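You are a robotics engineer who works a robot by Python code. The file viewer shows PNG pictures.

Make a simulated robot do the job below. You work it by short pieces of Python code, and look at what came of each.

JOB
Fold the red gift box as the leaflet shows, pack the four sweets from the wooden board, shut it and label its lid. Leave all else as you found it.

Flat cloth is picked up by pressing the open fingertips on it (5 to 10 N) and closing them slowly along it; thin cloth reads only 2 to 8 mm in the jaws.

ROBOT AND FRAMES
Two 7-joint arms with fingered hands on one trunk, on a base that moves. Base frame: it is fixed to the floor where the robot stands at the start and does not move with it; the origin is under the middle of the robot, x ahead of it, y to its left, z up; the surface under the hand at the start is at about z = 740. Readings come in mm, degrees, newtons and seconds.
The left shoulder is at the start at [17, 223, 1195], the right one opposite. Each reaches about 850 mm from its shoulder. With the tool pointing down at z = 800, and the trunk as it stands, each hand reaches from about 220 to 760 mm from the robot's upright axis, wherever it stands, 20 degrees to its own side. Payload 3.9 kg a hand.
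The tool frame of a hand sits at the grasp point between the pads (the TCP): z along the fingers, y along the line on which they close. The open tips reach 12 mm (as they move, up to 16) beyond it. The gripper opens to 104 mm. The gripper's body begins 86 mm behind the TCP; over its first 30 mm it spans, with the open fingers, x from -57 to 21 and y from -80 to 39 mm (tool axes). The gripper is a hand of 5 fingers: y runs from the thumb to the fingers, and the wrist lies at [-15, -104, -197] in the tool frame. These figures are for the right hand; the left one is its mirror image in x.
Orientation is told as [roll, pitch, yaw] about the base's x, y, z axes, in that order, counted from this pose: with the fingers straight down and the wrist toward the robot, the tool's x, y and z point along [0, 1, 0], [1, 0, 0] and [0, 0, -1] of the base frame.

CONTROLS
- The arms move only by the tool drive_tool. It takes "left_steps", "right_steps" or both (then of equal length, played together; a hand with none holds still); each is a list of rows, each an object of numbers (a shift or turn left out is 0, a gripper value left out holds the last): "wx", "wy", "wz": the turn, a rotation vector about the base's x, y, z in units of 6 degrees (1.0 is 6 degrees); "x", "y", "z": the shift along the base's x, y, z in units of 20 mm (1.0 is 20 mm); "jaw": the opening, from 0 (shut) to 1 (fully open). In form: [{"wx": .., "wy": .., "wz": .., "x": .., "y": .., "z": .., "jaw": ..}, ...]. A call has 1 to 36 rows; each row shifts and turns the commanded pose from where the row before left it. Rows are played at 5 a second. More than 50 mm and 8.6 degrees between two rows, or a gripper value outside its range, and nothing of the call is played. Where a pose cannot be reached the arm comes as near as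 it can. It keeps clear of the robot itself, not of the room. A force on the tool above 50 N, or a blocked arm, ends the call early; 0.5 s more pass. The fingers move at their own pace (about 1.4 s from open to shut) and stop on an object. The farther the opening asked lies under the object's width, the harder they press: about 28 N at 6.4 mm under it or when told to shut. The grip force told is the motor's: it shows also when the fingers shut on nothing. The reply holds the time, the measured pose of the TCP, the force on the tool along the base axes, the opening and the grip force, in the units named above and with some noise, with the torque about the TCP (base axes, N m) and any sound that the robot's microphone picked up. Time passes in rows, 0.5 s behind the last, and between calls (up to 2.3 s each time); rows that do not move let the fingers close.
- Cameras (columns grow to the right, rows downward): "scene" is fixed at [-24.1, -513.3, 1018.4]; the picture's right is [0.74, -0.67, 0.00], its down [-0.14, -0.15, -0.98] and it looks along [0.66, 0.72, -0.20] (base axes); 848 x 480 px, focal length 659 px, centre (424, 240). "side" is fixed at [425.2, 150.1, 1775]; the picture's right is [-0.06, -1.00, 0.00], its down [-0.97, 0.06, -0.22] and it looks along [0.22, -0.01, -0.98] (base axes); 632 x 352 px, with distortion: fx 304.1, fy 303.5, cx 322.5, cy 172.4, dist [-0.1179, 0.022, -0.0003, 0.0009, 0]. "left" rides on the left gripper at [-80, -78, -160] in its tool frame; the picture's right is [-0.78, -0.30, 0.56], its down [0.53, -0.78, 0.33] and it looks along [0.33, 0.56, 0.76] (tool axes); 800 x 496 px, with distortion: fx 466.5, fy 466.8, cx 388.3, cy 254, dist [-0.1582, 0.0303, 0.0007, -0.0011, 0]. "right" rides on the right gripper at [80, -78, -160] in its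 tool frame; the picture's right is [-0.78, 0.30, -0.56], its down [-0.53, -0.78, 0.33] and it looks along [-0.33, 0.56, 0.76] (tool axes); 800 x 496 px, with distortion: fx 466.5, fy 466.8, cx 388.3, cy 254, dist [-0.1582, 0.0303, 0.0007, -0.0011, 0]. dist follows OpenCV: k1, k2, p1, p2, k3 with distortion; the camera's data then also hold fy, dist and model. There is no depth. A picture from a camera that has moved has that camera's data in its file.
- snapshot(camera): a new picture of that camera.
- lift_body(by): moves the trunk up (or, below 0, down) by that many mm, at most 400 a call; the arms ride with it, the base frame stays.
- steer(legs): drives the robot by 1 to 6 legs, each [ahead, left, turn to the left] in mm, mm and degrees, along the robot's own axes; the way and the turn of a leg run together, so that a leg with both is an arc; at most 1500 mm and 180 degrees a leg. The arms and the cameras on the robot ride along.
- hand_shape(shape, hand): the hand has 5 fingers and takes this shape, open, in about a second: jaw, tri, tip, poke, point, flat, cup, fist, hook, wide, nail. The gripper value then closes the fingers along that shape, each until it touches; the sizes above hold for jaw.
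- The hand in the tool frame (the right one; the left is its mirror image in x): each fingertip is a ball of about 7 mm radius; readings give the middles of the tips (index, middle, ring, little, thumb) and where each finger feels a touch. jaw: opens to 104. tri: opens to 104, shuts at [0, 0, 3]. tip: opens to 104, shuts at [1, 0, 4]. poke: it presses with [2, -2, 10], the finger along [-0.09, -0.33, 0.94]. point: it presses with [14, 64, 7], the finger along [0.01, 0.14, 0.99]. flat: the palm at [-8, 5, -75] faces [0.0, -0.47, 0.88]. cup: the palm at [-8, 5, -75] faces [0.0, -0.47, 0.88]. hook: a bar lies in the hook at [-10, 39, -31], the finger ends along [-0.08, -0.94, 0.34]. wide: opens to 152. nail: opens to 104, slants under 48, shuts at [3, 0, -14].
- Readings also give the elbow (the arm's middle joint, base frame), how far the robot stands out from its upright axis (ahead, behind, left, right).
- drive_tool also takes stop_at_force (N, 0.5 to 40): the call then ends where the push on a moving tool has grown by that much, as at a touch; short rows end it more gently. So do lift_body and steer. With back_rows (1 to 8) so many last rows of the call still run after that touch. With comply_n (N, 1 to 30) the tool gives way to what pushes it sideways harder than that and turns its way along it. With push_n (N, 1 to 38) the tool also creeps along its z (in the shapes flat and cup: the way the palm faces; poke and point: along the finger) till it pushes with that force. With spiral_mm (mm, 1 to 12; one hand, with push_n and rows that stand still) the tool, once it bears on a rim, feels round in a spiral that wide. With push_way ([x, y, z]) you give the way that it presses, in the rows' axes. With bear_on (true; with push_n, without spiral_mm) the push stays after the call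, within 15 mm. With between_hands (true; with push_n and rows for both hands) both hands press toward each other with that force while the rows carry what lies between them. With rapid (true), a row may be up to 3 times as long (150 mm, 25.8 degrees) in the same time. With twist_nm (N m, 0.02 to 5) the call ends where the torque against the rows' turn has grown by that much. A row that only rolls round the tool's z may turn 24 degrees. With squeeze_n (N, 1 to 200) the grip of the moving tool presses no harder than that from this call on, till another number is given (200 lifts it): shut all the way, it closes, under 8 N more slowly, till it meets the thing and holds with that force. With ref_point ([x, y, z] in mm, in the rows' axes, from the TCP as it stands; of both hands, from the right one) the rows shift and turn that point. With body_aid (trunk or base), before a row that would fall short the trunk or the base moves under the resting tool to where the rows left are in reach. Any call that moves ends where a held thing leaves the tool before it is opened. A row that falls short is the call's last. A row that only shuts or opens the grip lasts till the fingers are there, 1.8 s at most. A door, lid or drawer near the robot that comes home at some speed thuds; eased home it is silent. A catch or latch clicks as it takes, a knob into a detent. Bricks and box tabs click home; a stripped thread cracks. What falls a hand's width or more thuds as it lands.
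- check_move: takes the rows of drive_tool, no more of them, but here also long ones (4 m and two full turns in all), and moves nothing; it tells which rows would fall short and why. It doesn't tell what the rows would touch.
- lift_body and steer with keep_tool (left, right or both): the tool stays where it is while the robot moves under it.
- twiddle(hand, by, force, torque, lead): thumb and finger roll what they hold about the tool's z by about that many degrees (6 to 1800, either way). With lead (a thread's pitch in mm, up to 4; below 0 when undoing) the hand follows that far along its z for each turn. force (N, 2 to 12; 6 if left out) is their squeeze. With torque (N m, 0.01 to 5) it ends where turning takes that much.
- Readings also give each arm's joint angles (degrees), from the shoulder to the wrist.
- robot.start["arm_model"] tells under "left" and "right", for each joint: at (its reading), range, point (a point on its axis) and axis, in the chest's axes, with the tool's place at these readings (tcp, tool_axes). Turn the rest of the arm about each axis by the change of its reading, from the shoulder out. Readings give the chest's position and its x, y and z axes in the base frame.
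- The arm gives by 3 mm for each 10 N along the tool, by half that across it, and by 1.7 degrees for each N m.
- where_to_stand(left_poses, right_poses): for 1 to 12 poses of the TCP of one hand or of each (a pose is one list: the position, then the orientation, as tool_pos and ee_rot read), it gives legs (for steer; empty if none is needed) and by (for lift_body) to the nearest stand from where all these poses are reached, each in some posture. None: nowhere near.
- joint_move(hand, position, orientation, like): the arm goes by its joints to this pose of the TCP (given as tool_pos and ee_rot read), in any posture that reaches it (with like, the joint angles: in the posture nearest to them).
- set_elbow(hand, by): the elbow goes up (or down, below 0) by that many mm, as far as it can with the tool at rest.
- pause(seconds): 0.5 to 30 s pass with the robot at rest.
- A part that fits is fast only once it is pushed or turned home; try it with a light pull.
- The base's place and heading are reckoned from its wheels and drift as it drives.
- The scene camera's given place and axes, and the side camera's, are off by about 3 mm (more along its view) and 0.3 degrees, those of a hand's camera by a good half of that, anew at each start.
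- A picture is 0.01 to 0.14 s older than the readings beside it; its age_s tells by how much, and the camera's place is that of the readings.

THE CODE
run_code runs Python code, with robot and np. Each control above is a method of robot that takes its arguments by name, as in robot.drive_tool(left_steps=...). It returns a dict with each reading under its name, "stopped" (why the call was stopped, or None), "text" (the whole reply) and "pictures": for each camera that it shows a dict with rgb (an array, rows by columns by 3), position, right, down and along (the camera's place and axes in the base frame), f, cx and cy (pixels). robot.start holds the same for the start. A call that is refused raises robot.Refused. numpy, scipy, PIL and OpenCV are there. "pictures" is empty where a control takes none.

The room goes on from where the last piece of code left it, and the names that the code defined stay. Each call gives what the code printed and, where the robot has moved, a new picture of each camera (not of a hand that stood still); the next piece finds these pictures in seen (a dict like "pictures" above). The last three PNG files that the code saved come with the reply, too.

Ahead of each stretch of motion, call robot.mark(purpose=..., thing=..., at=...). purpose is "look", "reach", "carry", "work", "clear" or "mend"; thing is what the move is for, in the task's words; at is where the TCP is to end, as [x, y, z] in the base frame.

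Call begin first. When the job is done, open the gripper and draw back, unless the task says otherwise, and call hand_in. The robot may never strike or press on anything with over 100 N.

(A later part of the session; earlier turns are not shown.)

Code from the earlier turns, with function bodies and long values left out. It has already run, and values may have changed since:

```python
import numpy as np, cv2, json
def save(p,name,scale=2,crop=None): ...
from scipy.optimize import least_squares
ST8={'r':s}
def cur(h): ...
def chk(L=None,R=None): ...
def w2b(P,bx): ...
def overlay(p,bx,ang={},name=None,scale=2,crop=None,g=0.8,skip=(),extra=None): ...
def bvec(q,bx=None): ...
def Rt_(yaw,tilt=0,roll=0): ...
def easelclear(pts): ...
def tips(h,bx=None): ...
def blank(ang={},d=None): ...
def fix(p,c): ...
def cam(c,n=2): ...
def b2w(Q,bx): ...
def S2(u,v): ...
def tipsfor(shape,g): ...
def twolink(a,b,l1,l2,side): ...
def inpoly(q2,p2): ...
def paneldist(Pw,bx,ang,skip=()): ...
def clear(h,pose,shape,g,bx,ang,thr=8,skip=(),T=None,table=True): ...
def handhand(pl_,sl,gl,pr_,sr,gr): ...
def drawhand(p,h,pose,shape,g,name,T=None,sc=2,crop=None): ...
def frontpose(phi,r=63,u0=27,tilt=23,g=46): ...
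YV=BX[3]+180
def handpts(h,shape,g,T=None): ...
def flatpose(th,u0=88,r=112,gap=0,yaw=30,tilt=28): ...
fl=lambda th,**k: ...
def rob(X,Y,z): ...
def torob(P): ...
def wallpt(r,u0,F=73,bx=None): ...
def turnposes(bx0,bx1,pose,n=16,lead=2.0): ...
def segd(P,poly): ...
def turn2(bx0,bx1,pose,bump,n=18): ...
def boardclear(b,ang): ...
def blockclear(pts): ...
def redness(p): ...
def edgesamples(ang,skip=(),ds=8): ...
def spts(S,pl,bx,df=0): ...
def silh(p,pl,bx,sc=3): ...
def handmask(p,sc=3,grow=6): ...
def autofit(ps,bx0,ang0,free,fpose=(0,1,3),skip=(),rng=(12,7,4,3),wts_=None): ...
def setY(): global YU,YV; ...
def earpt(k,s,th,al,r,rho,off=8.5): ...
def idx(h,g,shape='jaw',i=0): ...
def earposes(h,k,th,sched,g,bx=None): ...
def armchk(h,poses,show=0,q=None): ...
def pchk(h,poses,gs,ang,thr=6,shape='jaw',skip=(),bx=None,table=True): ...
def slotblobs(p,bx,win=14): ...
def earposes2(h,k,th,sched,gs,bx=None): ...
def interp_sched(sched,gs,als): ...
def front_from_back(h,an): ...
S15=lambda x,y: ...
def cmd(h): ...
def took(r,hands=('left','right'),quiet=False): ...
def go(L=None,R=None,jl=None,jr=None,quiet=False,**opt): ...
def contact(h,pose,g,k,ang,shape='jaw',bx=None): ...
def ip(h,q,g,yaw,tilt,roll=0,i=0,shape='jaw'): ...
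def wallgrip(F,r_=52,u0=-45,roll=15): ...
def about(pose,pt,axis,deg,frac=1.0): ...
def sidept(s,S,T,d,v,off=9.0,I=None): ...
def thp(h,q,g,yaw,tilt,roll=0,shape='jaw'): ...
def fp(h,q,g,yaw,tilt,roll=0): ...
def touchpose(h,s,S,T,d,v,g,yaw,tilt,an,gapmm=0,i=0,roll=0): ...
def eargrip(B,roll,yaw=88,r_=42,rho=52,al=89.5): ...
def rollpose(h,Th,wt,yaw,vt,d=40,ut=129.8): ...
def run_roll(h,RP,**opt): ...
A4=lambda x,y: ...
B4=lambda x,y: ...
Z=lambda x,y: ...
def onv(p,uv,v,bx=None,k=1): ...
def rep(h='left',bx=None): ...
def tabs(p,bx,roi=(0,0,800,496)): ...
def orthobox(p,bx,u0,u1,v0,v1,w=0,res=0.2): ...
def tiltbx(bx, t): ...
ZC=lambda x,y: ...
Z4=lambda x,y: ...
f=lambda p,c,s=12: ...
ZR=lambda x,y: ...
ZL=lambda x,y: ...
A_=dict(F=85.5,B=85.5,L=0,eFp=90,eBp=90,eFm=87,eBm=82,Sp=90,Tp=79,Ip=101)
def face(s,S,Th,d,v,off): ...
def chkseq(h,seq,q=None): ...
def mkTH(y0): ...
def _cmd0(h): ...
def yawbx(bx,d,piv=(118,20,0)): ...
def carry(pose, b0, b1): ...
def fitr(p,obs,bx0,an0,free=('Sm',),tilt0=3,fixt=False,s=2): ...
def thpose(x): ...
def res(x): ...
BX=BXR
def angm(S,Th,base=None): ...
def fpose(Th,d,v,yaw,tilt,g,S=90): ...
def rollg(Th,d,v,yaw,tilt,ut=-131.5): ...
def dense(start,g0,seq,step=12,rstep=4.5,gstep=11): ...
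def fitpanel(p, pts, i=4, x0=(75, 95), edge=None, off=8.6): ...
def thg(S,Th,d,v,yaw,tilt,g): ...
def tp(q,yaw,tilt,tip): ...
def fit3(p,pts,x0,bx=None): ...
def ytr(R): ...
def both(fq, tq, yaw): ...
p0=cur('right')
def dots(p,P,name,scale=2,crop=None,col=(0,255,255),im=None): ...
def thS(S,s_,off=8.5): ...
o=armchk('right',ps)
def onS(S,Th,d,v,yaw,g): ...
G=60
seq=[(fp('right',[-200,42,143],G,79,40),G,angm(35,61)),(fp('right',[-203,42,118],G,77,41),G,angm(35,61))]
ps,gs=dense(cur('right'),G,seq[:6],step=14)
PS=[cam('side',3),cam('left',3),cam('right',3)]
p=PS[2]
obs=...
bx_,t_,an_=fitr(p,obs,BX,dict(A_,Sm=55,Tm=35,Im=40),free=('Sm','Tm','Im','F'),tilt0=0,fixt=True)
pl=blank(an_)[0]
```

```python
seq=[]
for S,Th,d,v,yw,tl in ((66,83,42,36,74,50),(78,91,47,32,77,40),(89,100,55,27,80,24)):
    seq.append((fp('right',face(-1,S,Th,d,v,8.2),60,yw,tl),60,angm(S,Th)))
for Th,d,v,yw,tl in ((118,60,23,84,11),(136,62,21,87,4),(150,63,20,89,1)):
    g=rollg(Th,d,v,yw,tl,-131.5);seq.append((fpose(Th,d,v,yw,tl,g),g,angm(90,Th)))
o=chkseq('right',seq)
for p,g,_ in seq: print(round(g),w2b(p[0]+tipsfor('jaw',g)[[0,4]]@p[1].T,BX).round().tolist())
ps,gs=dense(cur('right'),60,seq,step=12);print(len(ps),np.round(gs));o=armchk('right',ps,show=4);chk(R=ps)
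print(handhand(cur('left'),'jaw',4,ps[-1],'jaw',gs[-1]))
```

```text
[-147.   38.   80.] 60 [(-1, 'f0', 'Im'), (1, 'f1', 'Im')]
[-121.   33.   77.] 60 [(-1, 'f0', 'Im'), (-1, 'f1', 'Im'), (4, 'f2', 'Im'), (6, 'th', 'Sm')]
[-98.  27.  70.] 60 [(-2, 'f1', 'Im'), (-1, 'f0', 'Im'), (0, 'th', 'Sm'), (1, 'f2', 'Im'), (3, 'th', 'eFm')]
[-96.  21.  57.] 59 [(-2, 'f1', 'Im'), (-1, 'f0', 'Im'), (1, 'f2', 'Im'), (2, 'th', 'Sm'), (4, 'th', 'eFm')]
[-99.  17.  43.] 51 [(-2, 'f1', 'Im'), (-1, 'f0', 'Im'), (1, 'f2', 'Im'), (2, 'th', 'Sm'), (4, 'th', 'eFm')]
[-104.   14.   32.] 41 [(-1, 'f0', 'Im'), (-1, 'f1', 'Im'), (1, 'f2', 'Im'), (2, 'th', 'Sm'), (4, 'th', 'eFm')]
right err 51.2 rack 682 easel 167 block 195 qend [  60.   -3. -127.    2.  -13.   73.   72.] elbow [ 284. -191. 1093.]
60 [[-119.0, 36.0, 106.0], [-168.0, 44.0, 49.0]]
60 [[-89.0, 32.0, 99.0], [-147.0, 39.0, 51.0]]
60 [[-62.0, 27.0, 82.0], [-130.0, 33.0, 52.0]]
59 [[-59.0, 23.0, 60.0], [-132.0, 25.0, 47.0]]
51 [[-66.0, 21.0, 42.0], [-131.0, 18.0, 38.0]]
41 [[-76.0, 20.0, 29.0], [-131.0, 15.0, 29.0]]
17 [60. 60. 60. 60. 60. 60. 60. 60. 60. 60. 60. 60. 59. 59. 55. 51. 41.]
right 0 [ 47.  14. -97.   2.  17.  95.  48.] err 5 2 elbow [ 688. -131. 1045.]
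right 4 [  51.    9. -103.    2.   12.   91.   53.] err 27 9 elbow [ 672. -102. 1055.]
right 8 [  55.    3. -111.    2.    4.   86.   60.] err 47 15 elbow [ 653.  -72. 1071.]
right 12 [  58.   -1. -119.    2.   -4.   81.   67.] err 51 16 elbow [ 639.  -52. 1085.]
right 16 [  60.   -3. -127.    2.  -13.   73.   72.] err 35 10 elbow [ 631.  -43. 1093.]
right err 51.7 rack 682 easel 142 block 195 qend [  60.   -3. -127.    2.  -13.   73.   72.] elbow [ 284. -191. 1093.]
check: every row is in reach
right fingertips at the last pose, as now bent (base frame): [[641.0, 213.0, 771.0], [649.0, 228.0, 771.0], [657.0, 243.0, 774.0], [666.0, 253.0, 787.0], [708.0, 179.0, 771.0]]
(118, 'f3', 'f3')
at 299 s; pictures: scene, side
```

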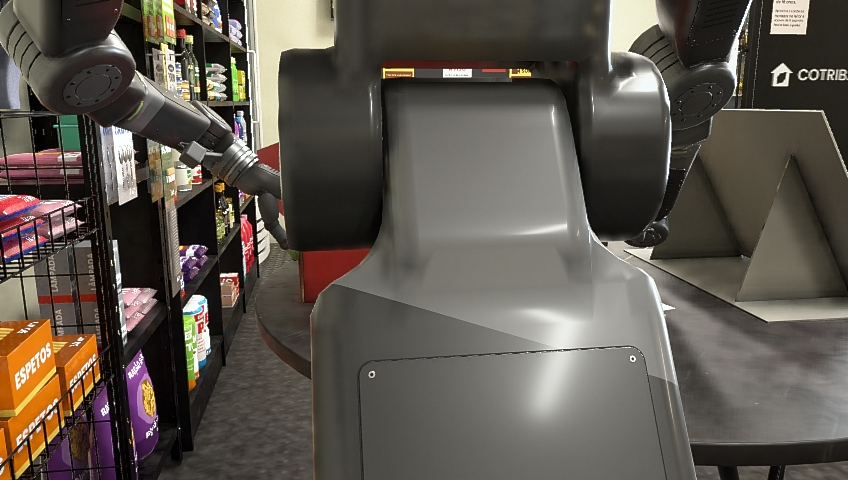

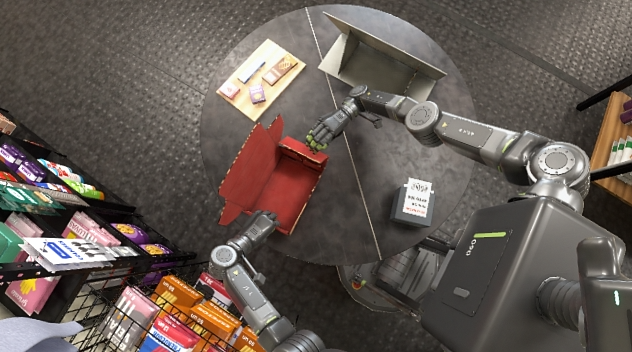

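```python
o=armchk('right',ps,show=4,q=np.array([50,28,-103,32,19,76,44.]))
ps,gs=dense(cur('right'),60,seq[:5],step=11)
gs=[60 if g>57 else g for g in gs];print(np.round(gs))
robot.mark(purpose='work',thing="red gift box: right side wall upright, inner wall rolled in",at=[float(x) for x in ps[-1][0]])
r=go(R=ps,jr=[g/104 for g in gs])
rep('right')
PS=[cam('side',3),cam('left',3),cam('right',3)]
save(PS[1],'l.png',1.5); save(PS[2],'r.png',2)
```

```text
right 0 [  49.   25. -101.   25.   20.   83.   44.] err 0 0 elbow [ 735. -169. 1064.]
right 4 [  57.   30. -107.   43.   15.   64.   46.] err 0 0 elbow [ 764. -172. 1100.]
right 8 [  67.   29. -116.   53.    7.   48.   55.] err 0 0 elbow [ 773. -147. 1140.]
right 12 [  74.   22. -127.   54.    1.   42.   66.] err 0 0 elbow [ 761. -107. 1170.]
right 16 [  75.   13. -136.   44.   -7.   44.   74.] err 0 0 elbow [ 726.  -67. 1170.]
right err 0.1 rack 703 easel 118 block 223 qend [  75.   13. -136.   44.   -7.   44.   74.] elbow [ 316. -284. 1170.]
[60. 60. 60. 60. 60. 60. 60. 60. 60. 60. 60. 60. 60. 60. 55. 51.]
t 302.6 stopped None
  right [670.0, 200.1, 785.7] [-0.2, -4.1, 146.8] F [0.4, -2.6, 2.8] gap 48.4 gf 6.0 q [75.0, 16.0, -130.0, 48.0, -10.0, 42.0, 75.0]
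  > left_still pressing with: 27
  > left_touch: [[-11.9, 10.4, 5.4], [9.8, 5.6, 3.0], [26.1, 2.1, -0.3], -, [-4.1, -0.7, 2.4]]
  > right_touch: [[5.7, 27.4, 7.5], [-12.8, 30.3, 10.8], -, -, [0.7, -25.7, 3.1]]
  > right joints allow a turn about the tool's z of: [200.0, -20.0]
  > stops so far: 2, the hardest at 54 N
left F [ 0.14 -0.84 26.5 ] M [0.11 0.07 0.01] tcp [123.5  21.9  57.6]
right F [-1.65  2.05  2.8 ] M [ 0.03  0.03 -0.03] tcp [-99.8  15.   43.5]
 y [ 31.3  32.5  30.9  30.1 -31.1] tips [[-68.0, 19.7, 41.6], [-67.8, 2.7, 42.1], [-70.4, -14.1, 44.5], [-73.0, -29.0, 58.7], [-130.6, 17.0, 38.3]]
 touch [[5.7, 27.4, 7.5], [-12.8, 30.3, 10.8], None, None, [0.7, -25.7, 3.1]]
at 303 s; pictures: scene, right, side, l.png, r.png
```

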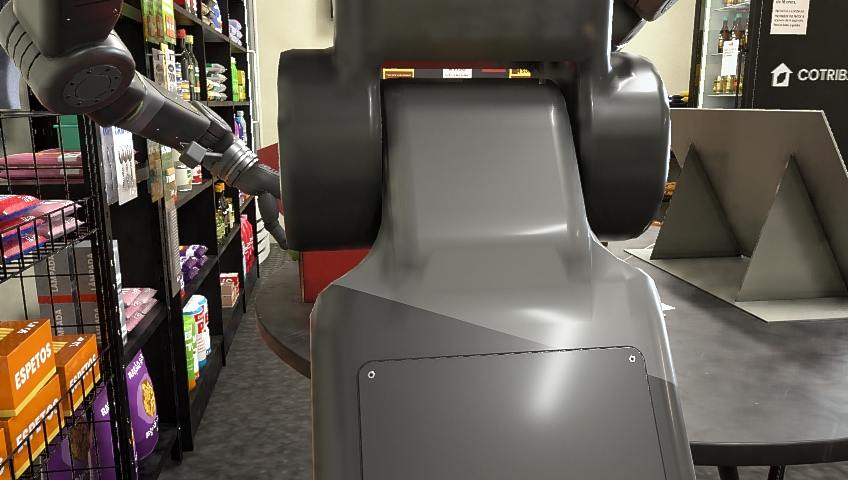

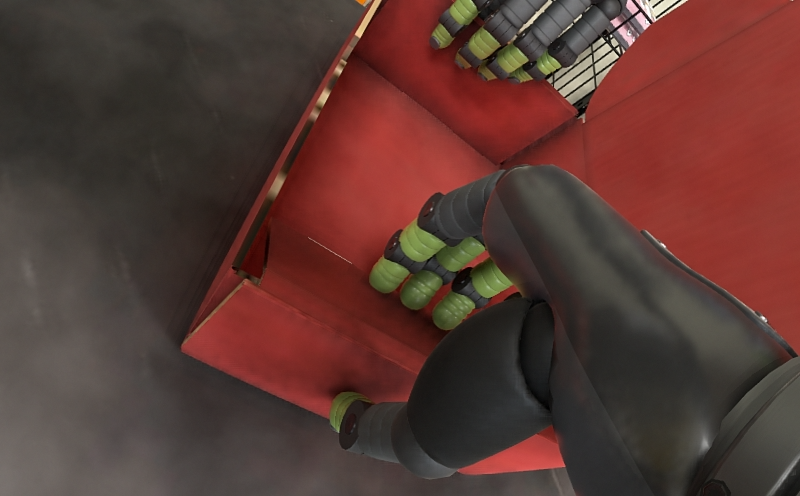

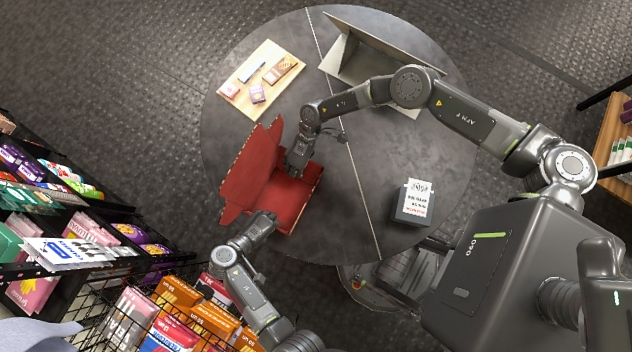

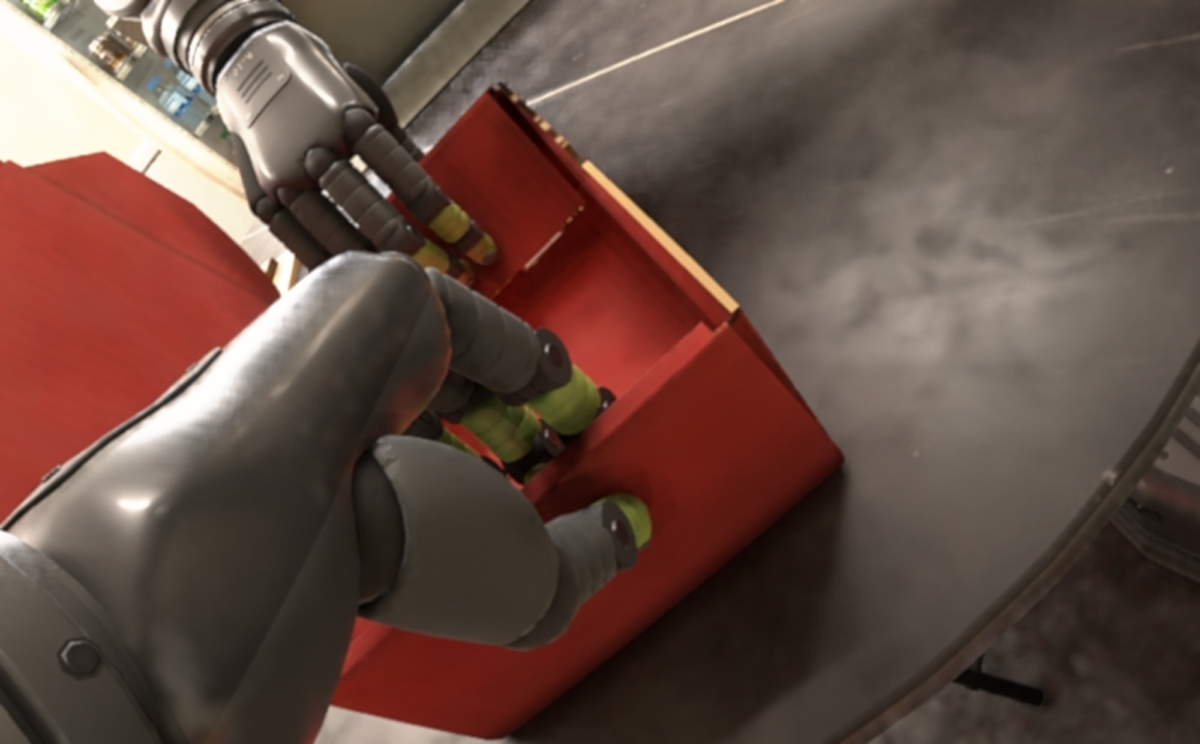

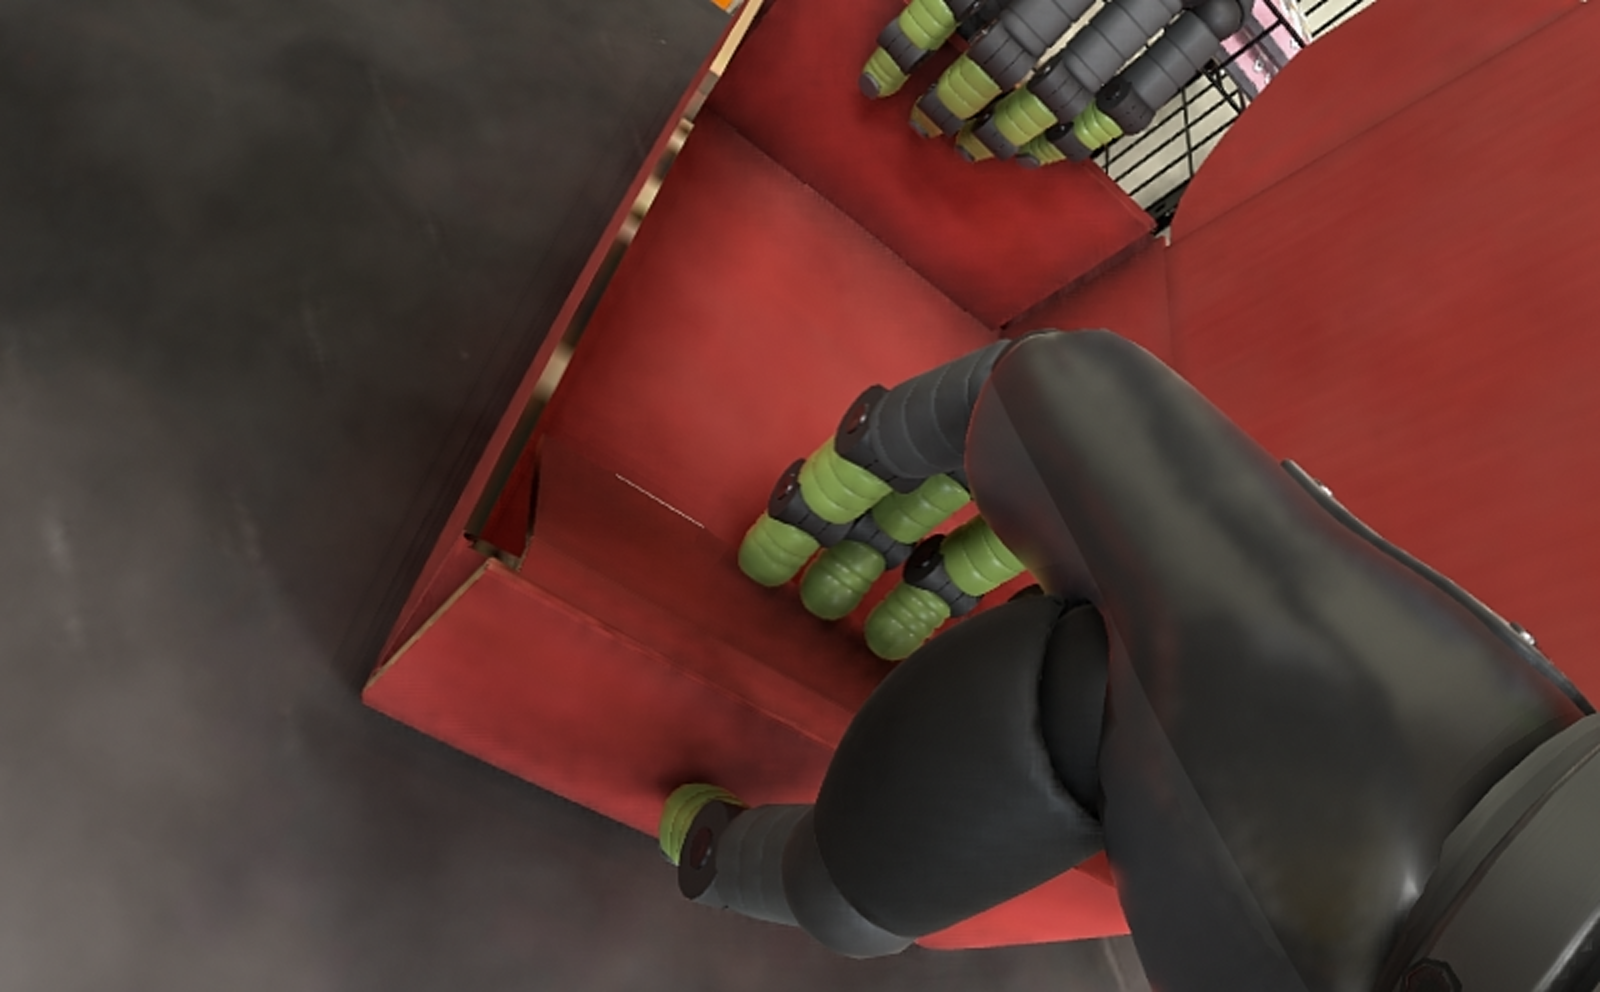

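```python
p=PS[2]
obs=[('Sm',1,(365,692)),('Sm',2,(490,562)),('Im',1,(522,566)),('Im',2,(542,437)),('F',-1,(470,540)),('L',1,(1168,238))]
bx_,t_,an_=fitr(p,obs,BX,dict(A_,Sm=90,Tm=68,Im=68),free=('Sm','Tm','Im','F','B'),tilt0=0,fixt=True)
print(w2b([bx_[0],bx_[1],742.2],BX).round(1))
pl=blank(an_)[0];print(pl['Sm'][2].round(1),pl['Im'][1].round(1),pl['Im'][2].round(1), tips('right',bx_))
overlay(p,bx_,an_,'r.png',2)
```

```text
[ 591.4  260.1 -119.1   -0.    89.9  133.5   -1.6   85.9   84.7] res [[-1.6, 2.2], [2.4, 2.3], [-0.7, -1.6], [-1.7, -1.0], [1.2, -2.5], [-4.5, 3.7]]
[-1.8  2.6  0. ]
[-121.1   80.    79. ] [-116.4   76.    74.5] [-59.3  73.   23.5] [[ -65.9   18.4   41.6]
 [ -66.     1.3   42.1]
 [ -69.   -15.4   44.5]
 [ -71.9  -30.3   58.7]
 [-128.5   16.9   38.3]]
at 303 s; pictures: r.png
```

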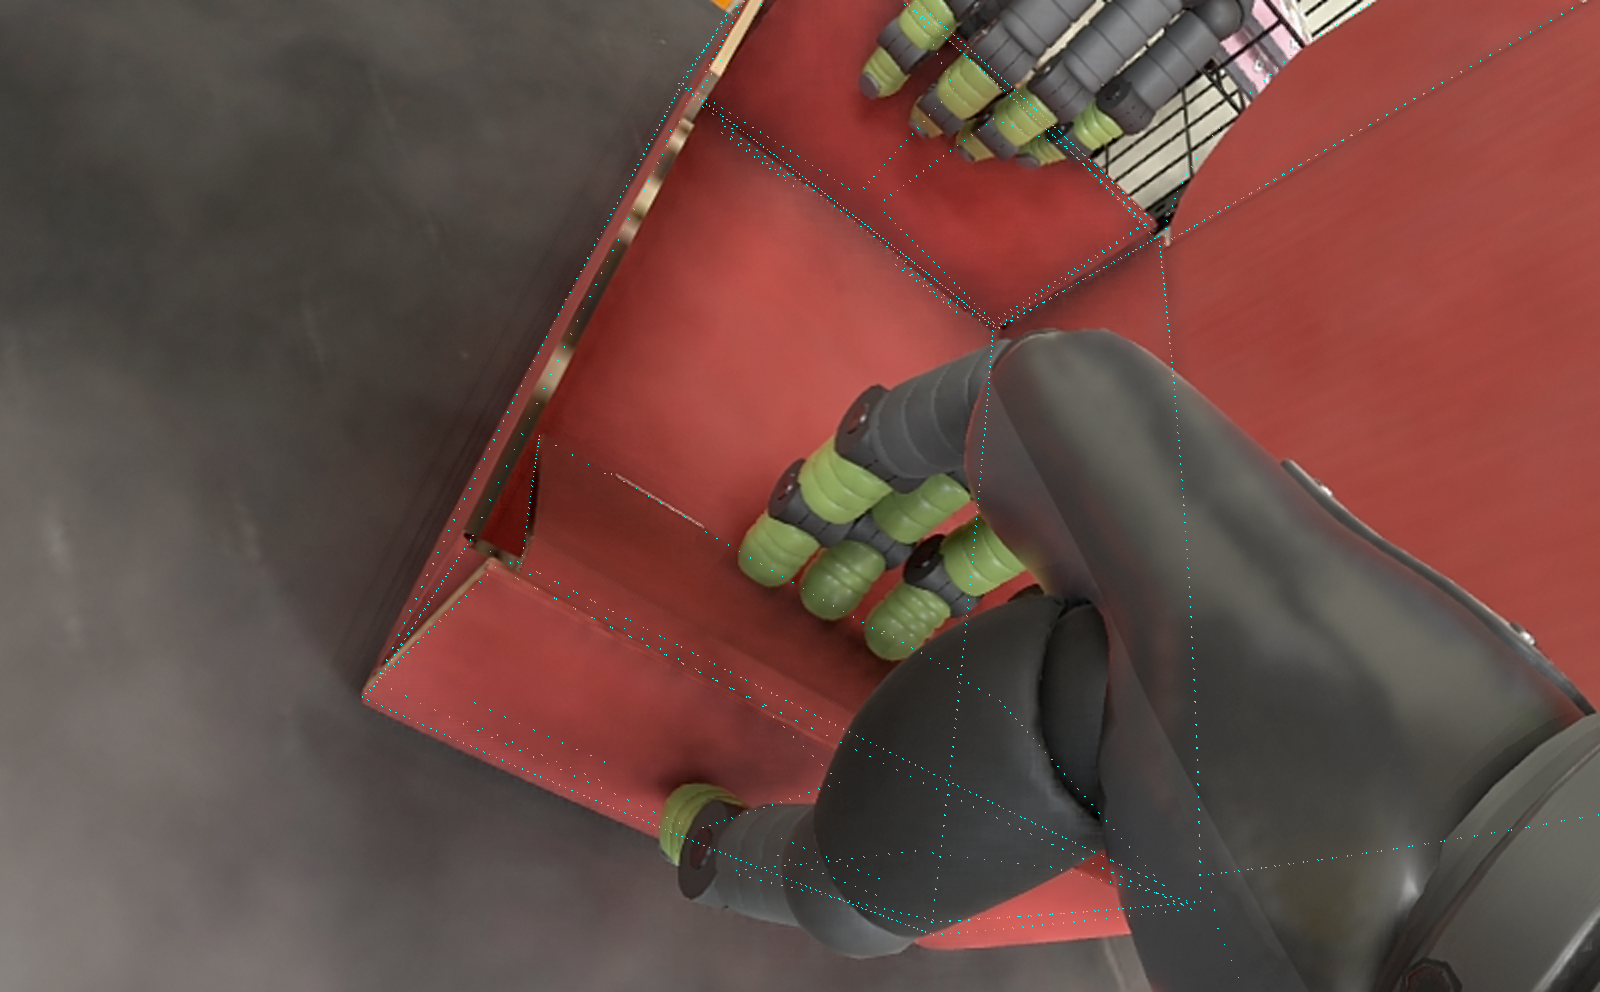

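```python
BX=(592.0,261.5,742.2,-119.8);setY();U=bvec([1,0,0]);V=bvec([0,1,0]);print(tips('right'))
seq=[]
for Th,d,v,yw,tl in ((149,62,19,87.5,5),(160,62,19,88,8),(169,62,19,88,10)):
    g=rollg(Th,d,v,yw,tl,-129.6);seq.append((fpose(Th,d,v,yw,tl,g),g,angm(90,Th)))
for p,g,_ in seq: print(round(g),w2b(p[0]+tipsfor('jaw',g)[[0,4]]@p[1].T,BX).round(1).tolist())
ps,gs=dense(cur('right'),50,seq,step=7,gstep=5.5)
tq=w2b(ps[-1][0]+ps[-1][1]@tipsfor('jaw',gs[-1])[4],BX);print(tq)
g=gs[-1]
for gg in (16,12,8,4,0):
    if gg<g-2.9 or gg==0:
        ps.append(thp('right',tq,max(gg,4),88,10));gs.append(gg);g=gg
ps.append(ps[-1]);gs.append(0)
print(np.round(gs),w2b(ps[-1][0],BX).round(1));chk(R=ps)
robot.mark(purpose='work',thing="red gift box: right inner wall pressed out against the ears",at=[float(x) for x in ps[-1][0]])
r=go(R=ps,jr=[g/104 for g in gs])
rep('right')
PS=[cam('side',3),cam('left',3),cam('right',3)]
save(PS[1],'l.png',3,(200,0,500,260)); save(PS[2],'r.png',2)
```

```text
[[ -66.4   19.    41.6]
 [ -66.2    2.    42.1]
 [ -69.   -14.8   44.5]
 [ -71.7  -29.7   58.7]
 [-128.9   16.7   38.3]]
39 [[-75.8, 19.0, 30.8], [-129.6, 15.3, 26.9]]
29 [[-85.7, 19.0, 23.7], [-129.6, 14.5, 18.3]]
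21 [[-94.7, 19.0, 19.3], [-129.6, 14.2, 14.0]]
[-129.6          14.21680882   14.00972237]
[45. 39. 34. 29. 25. 21. 16. 12.  8.  4.  0.  0.] [-120.9   13.9   18.3]
check: every row is in reach
right fingertips at the last pose, as now bent (base frame): [[663.0, 201.0, 762.0], [671.0, 216.0, 762.0], [682.0, 229.0, 766.0], [693.0, 240.0, 779.0], [716.0, 174.0, 753.0]]
t 305.6 stopped None
  right [687.2, 194.6, 768.4] [-0.5, -10.3, 148.8] F [-7.5, 1.9, 14.9] gap 27.3 gf 28.0 q [67.0, 15.0, -124.0, 33.0, -7.0, 54.0, 65.0]
  > left_mean force: [0.8, 1.38, 26.23]
  > left_still pressing with: 27
  > left_touch: [[-11.2, 11.0, 4.8], [10.4, 5.3, 2.6], [25.6, 3.1, -0.9], -, [-3.8, -1.3, 2.0]]
  > right_mean force: [-6.16, 1.06, 15.28]
  > right_touch: [[5.7, 16.0, 4.4], [-9.5, 16.7, 3.8], [-28.0, 16.8, -0.6], [-42.6, 16.4, -12.4], [0.2, -7.7, 0.9]]
  > right joints allow a turn about the tool's z of: [200.0, -10.0]
  > stops so far: 2, the hardest at 54 N
left F [-0.3 -2.7 26. ] M [ 0.11  0.09 -0.02] tcp [125.5  20.   57.4]
right F [ 7.45  2.08 14.9 ] M [-0.03 -0.03  0.18] tcp [-115.9   10.7   26.2]
 y [ 21.   20.7  21.4  20.1 -13. ] tips [[-94.5, 15.7, 26.9], [-95.2, 0.0, 27.1], [-95.6, -17.3, 30.7], [-99.4, -33.0, 42.5], [-128.6, 11.5, 23.8]]
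 touch [[5.7, 16.0, 4.4], [-9.5, 16.7, 3.8], [-28.0, 16.8, -0.6], [-42.6, 16.4, -12.4], [0.2, -7.7, 0.9]]
at 306 s; pictures: scene, right, side, l.png, r.png
```

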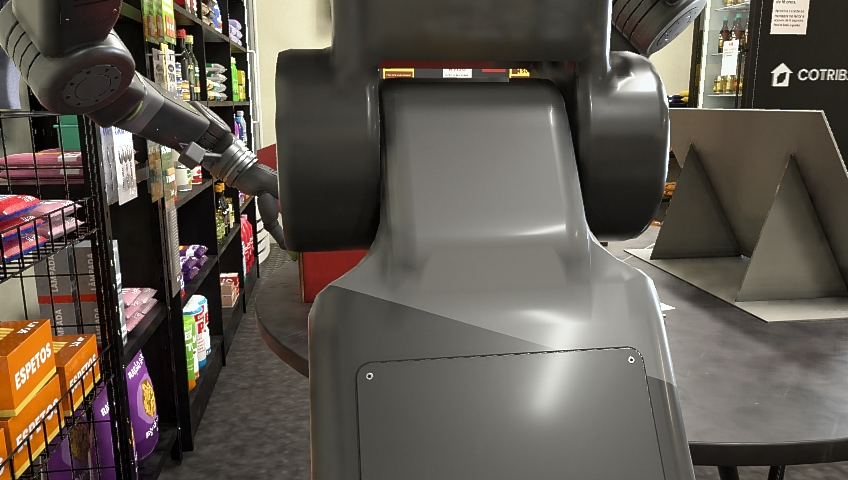

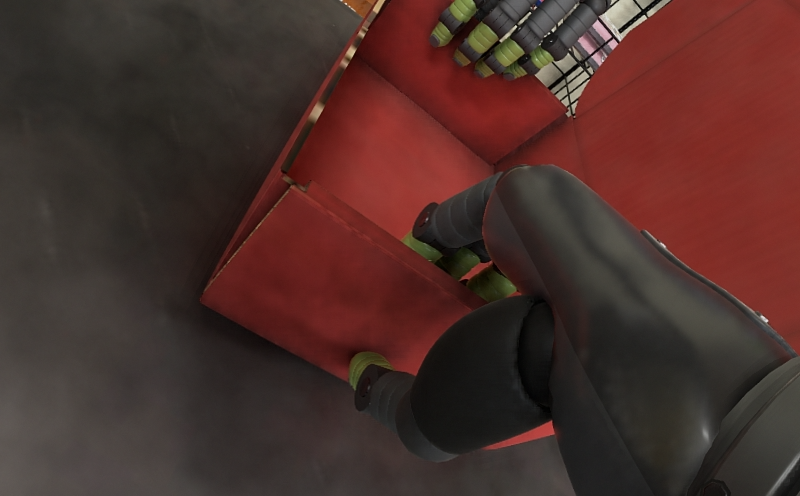

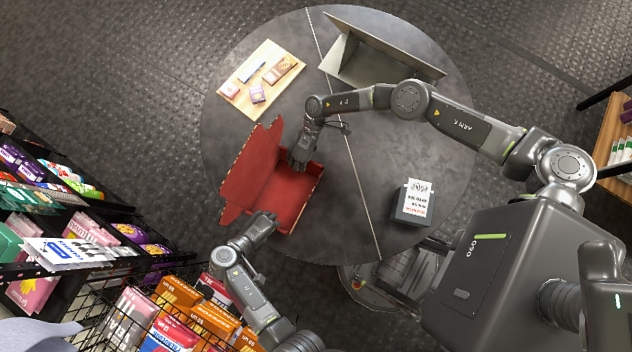

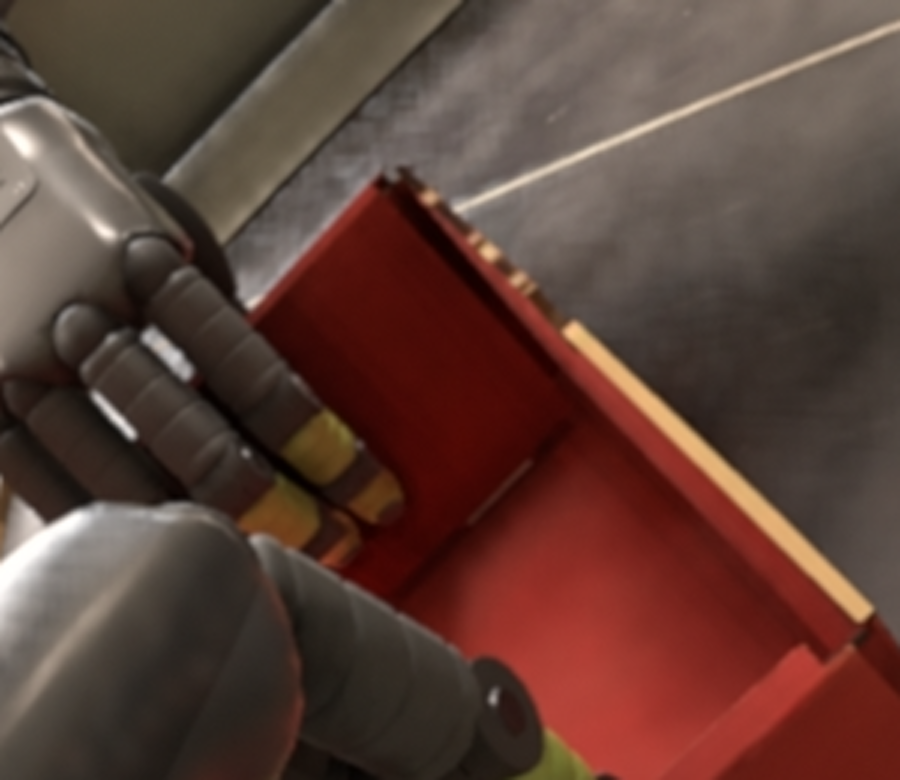

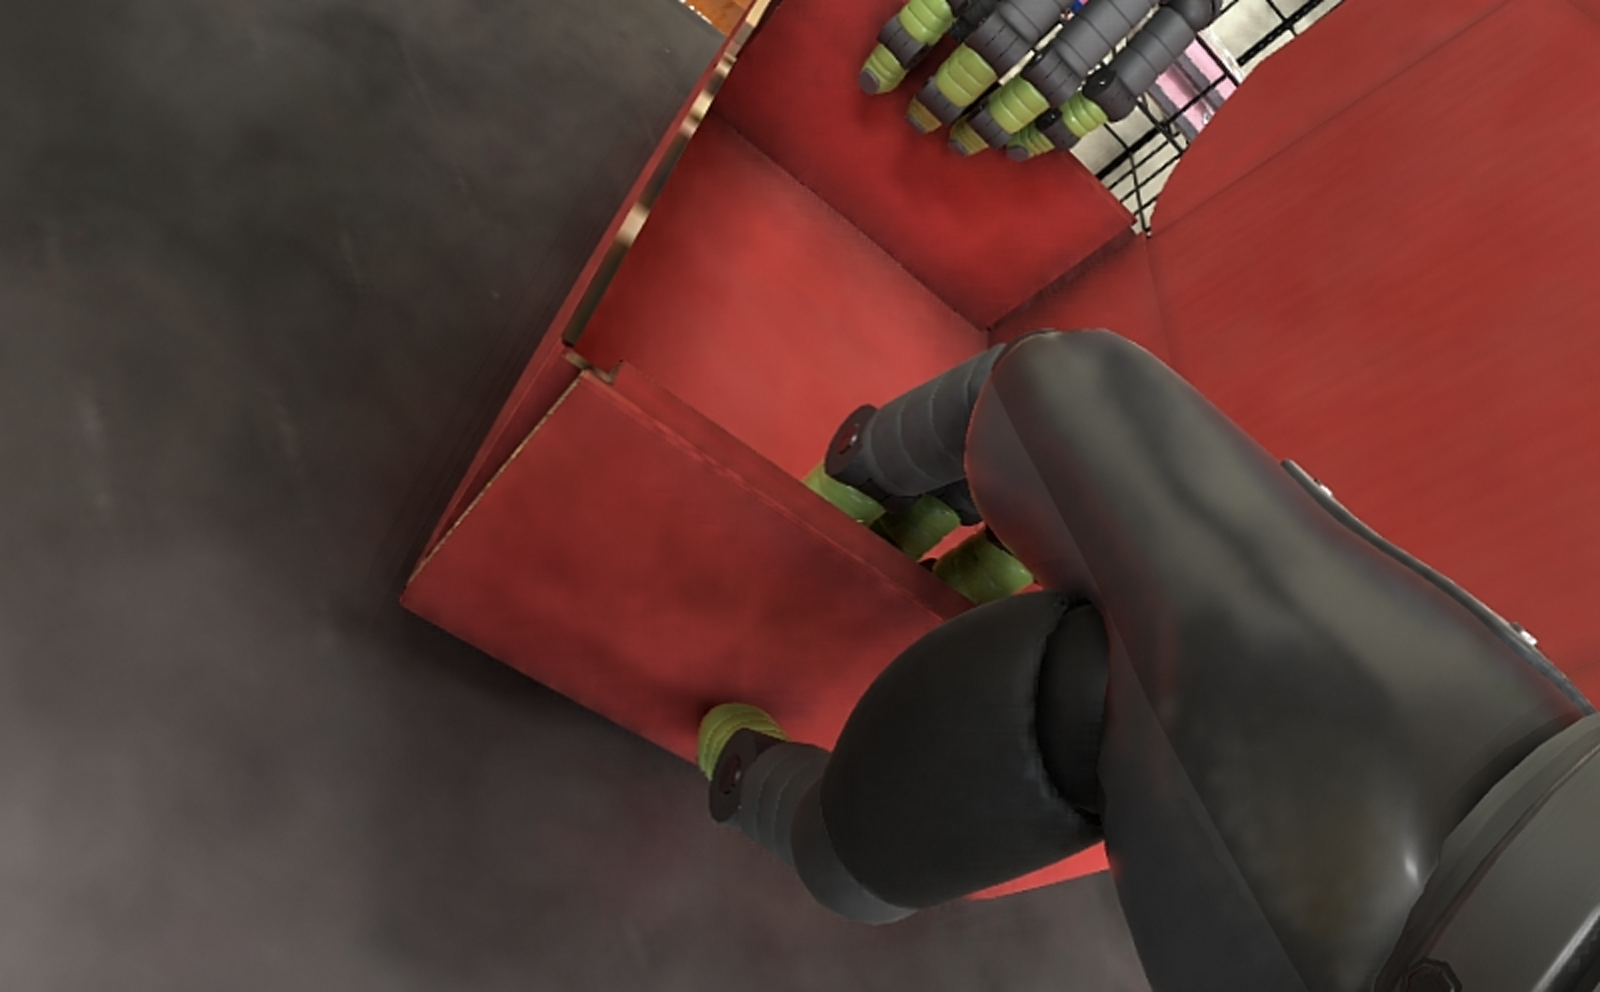

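```python
def tp(u,v,w,yaw,tilt,h='right',roll=0):
    s=-1 if h=='right' else 1
    return (b2w([u,v,w],BX),Rt_(YV-s*yaw,tilt,-s*roll))
print(w2b(cmd('right')[0],BX).round(1))
ps=[tp(-113,12,22,88,7),tp(-111,12,19,88,4),tp(-111,12,16.5,88,2),tp(-111,12,16.5,88,2),tp(-115,12,16.5,88,4),tp(-118.5,12,17,88,7)]
gs=[31,31,31,31,27,23]
for g in (20,16,12,8,4,0): ps.append(ps[-1]);gs.append(g)
robot.mark(purpose='work',thing="red gift box: right inner wall pressed out against the ears",at=[float(x) for x in ps[-1][0]])
r=go(R=ps,jr=[g/104 for g in gs])
rep('right')
PS=[cam('side',3),cam('left',3),cam('right',3)]
save(PS[1],'l.png',3,(200,0,500,260)); save(PS[2],'r.png',2)
```

```text
[-120.9   13.9   18.3]
t 308.8 stopped None
  right [692.9, 191.8, 759.2] [-0.5, -6.5, 148.3] F [3.5, -2.5, 0.6] gap 14.3 gf 28.4 q [67.0, 15.0, -123.0, 34.0, -12.0, 52.0, 68.0]
  > left_mean force: [-1.91, 0.12, 28.18]
  > left_still pressing with: 27
  > left_touch: [[-11.1, 10.2, 5.4], [10.2, 5.1, 3.3], [26.4, 2.9, -1.3], -, [-4.2, -0.8, 1.8]]
  > right_mean force: [3.25, -1.63, 0.12]
  > right_touch: [[5.4, 8.2, 1.7], [-11.3, 9.3, 2.6], [-27.4, 9.8, -1.2], [-43.3, 10.9, -13.1], [0.8, -1.3, 1.4]]
  > right joints allow a turn about the tool's z of: [200.0, -10.0]
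  > stops so far: 2, the hardest at 54 N
left F [ 2.11 -0.06 27.8 ] M [ 0.07  0.08 -0.02] tcp [124.3  19.1  58.9]
right F [-4.28  0.43  0.6 ] M [0.06 0.07 0.14] tcp [-122.2   10.3   17. ]
 y [12.8 14.6 14.9 15.8 -5.7] tips [[-108.9, 15.1, 15.0], [-108.0, -1.2, 17.7], [-108.4, -17.2, 19.8], [-109.3, -32.6, 31.2], [-127.8, 10.9, 15.9]]
 touch [[5.4, 8.2, 1.7], [-11.3, 9.3, 2.6], [-27.4, 9.8, -1.2], [-43.3, 10.9, -13.1], [0.8, -1.3, 1.4]]
at 309 s; pictures: scene, right, side, l.png, r.png
```

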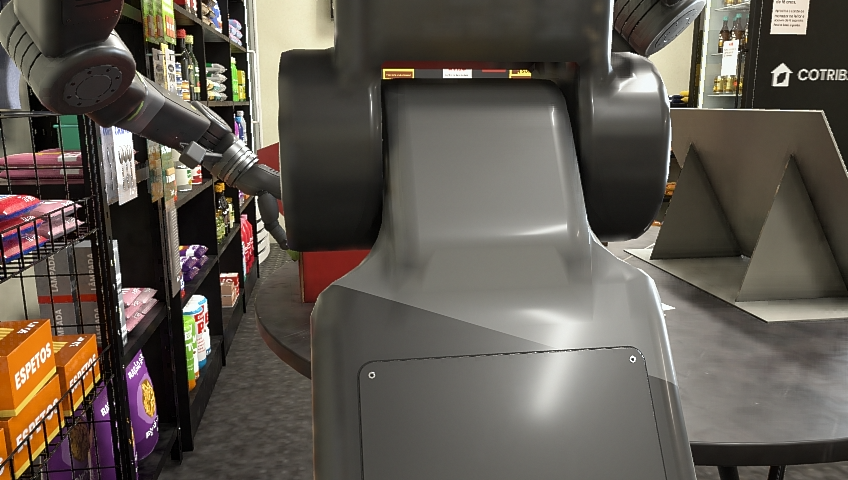

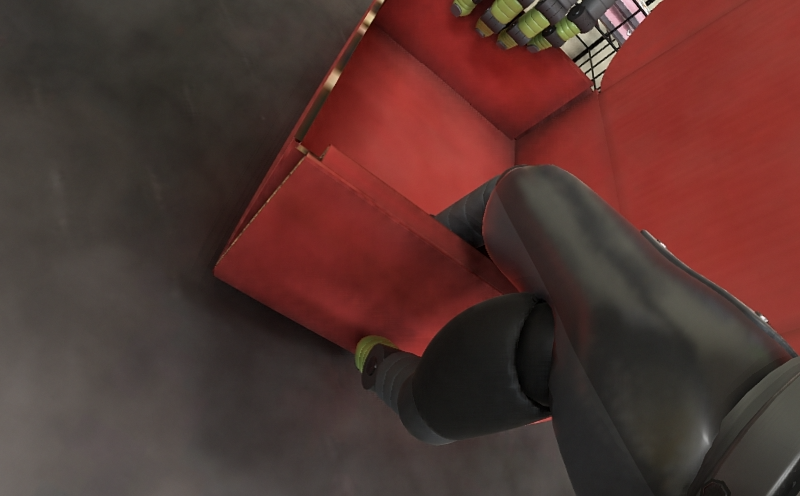

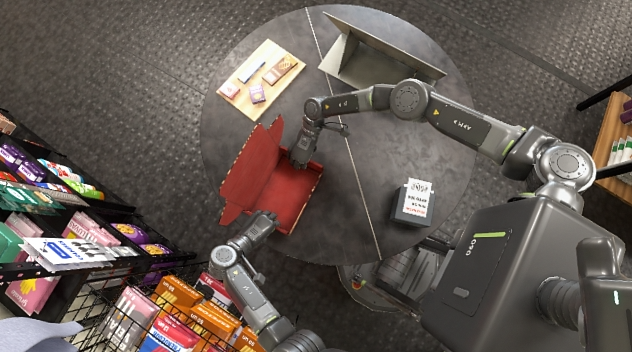

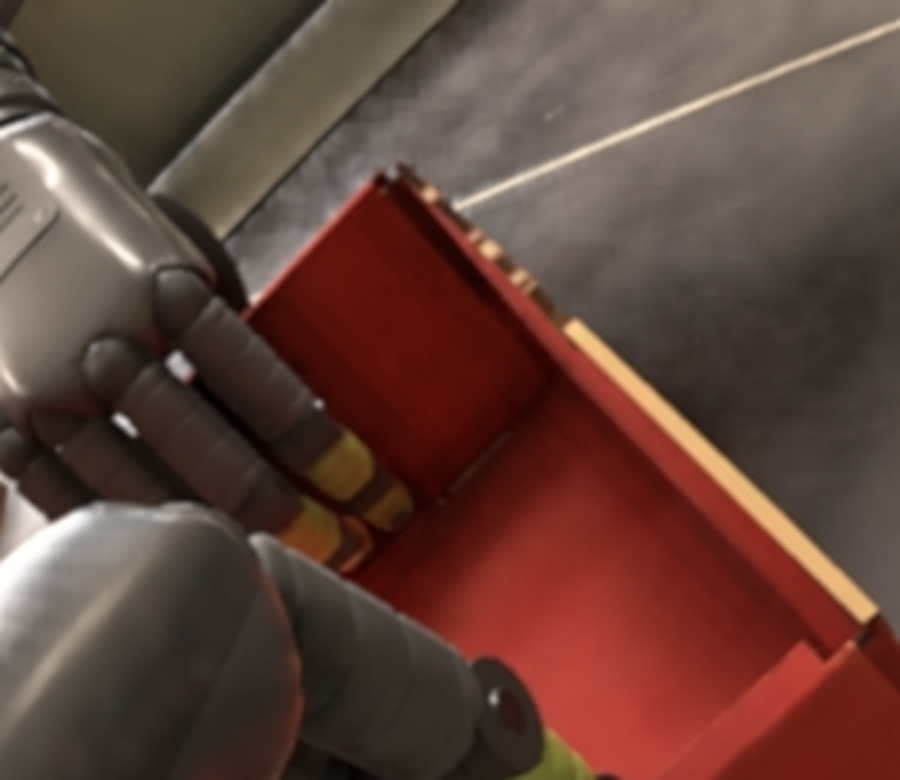

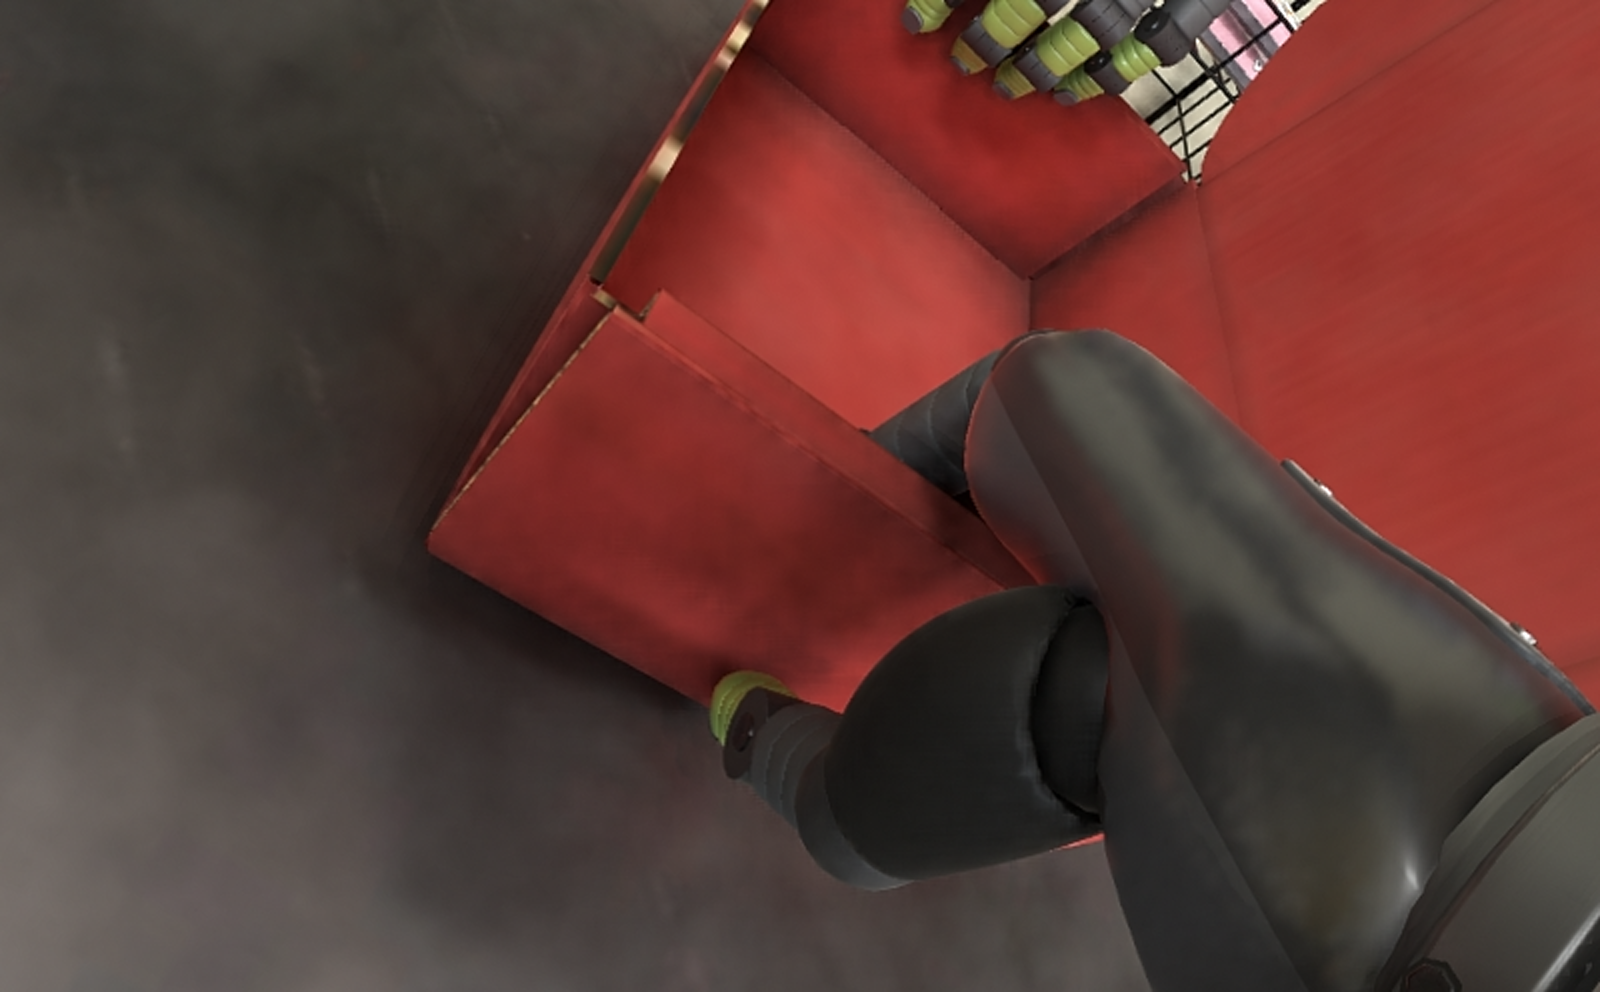

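```python
c0=cmd('right');print(w2b(c0[0],BX).round(1))
t0=tips('right')[4]
ps=[]
for tl in (4,1,-2,-5,-7,-7,-7,-7):
    R_=Rt_(YV+88.3,tl);loc=np.array(ST8['r']['right_fingertips'])[4]
    ps.append((b2w([t0[0]+1,t0[1],t0[2]],BX)-R_@loc,R_))
print([w2b(p[0],BX).round(1).tolist() for p in ps[:5]])
robot.mark(purpose='work',thing="red gift box: right inner wall pressed down into its slots",at=[float(x) for x in ps[-1][0]])
r=go(R=ps,jr=0,push_n=32,push_way=[0,0,-1])
rep('right')
PS=[cam('side',3),cam('left',3),cam('right',3)]
save(PS[1],'l.png',3,(200,0,500,260)); save(PS[2],'r.png',2)
```

```text
[-118.5   12.    17. ]
[[-121.2, 10.3, 16.8], [-121.1, 10.3, 16.5], [-121.1, 10.3, 16.2], [-121.1, 10.3, 15.9], [-121.1, 10.3, 15.7]]
t 310.8 stopped None
  right [692.5, 195.8, 755.0] [-0.7, 6.3, 148.6] F [-0.7, -8.0, 29.6] gap 14.4 gf 28.0 q [72.0, 10.0, -133.0, 38.0, -19.0, 45.0, 81.0]
  > left_mean force: [1.64, 4.08, 25.79]
  > left_still pressing with: 27
  > left_touch: [[-11.0, 9.9, 5.6], [10.8, 6.3, 2.9], [26.2, 2.7, -0.9], -, [-4.7, -0.8, 2.6]]
  > right_mean force: [-0.98, -8.58, 29.67]
  > right_touch: [[5.9, 7.7, 3.1], [-10.9, 8.0, 1.9], [-26.3, 7.8, 0.2], [-42.2, 7.0, -11.9], [2.6, -2.2, -0.2]]
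  > right joints allow a turn about the tool's z of: [30.0, -10.0]
  > heard: click, click
  > stops so far: 2, the hardest at 54 N
left F [ 0.51 -3.51 25.5 ] M [0.14 0.08 0.04] tcp [124.5  19.5  59. ]
right F [-3.37  7.29 29.6 ] M [-0.   -0.15  0.18] tcp [-119.9    7.1   12.8]
 y [11.5 13.  12.3 13.  -6. ] tips [[-108.4, 12.1, 10.1], [-107.3, -4.6, 10.8], [-108.2, -20.0, 13.1], [-106.6, -34.6, 25.0], [-125.9, 8.3, 12.5]]
 touch [[5.9, 7.7, 3.1], [-10.9, 8.0, 1.9], [-26.3, 7.8, 0.2], [-42.2, 7.0, -11.9], [2.6, -2.2, -0.2]]
at 311 s; pictures: scene, right, side, l.png, r.png
```

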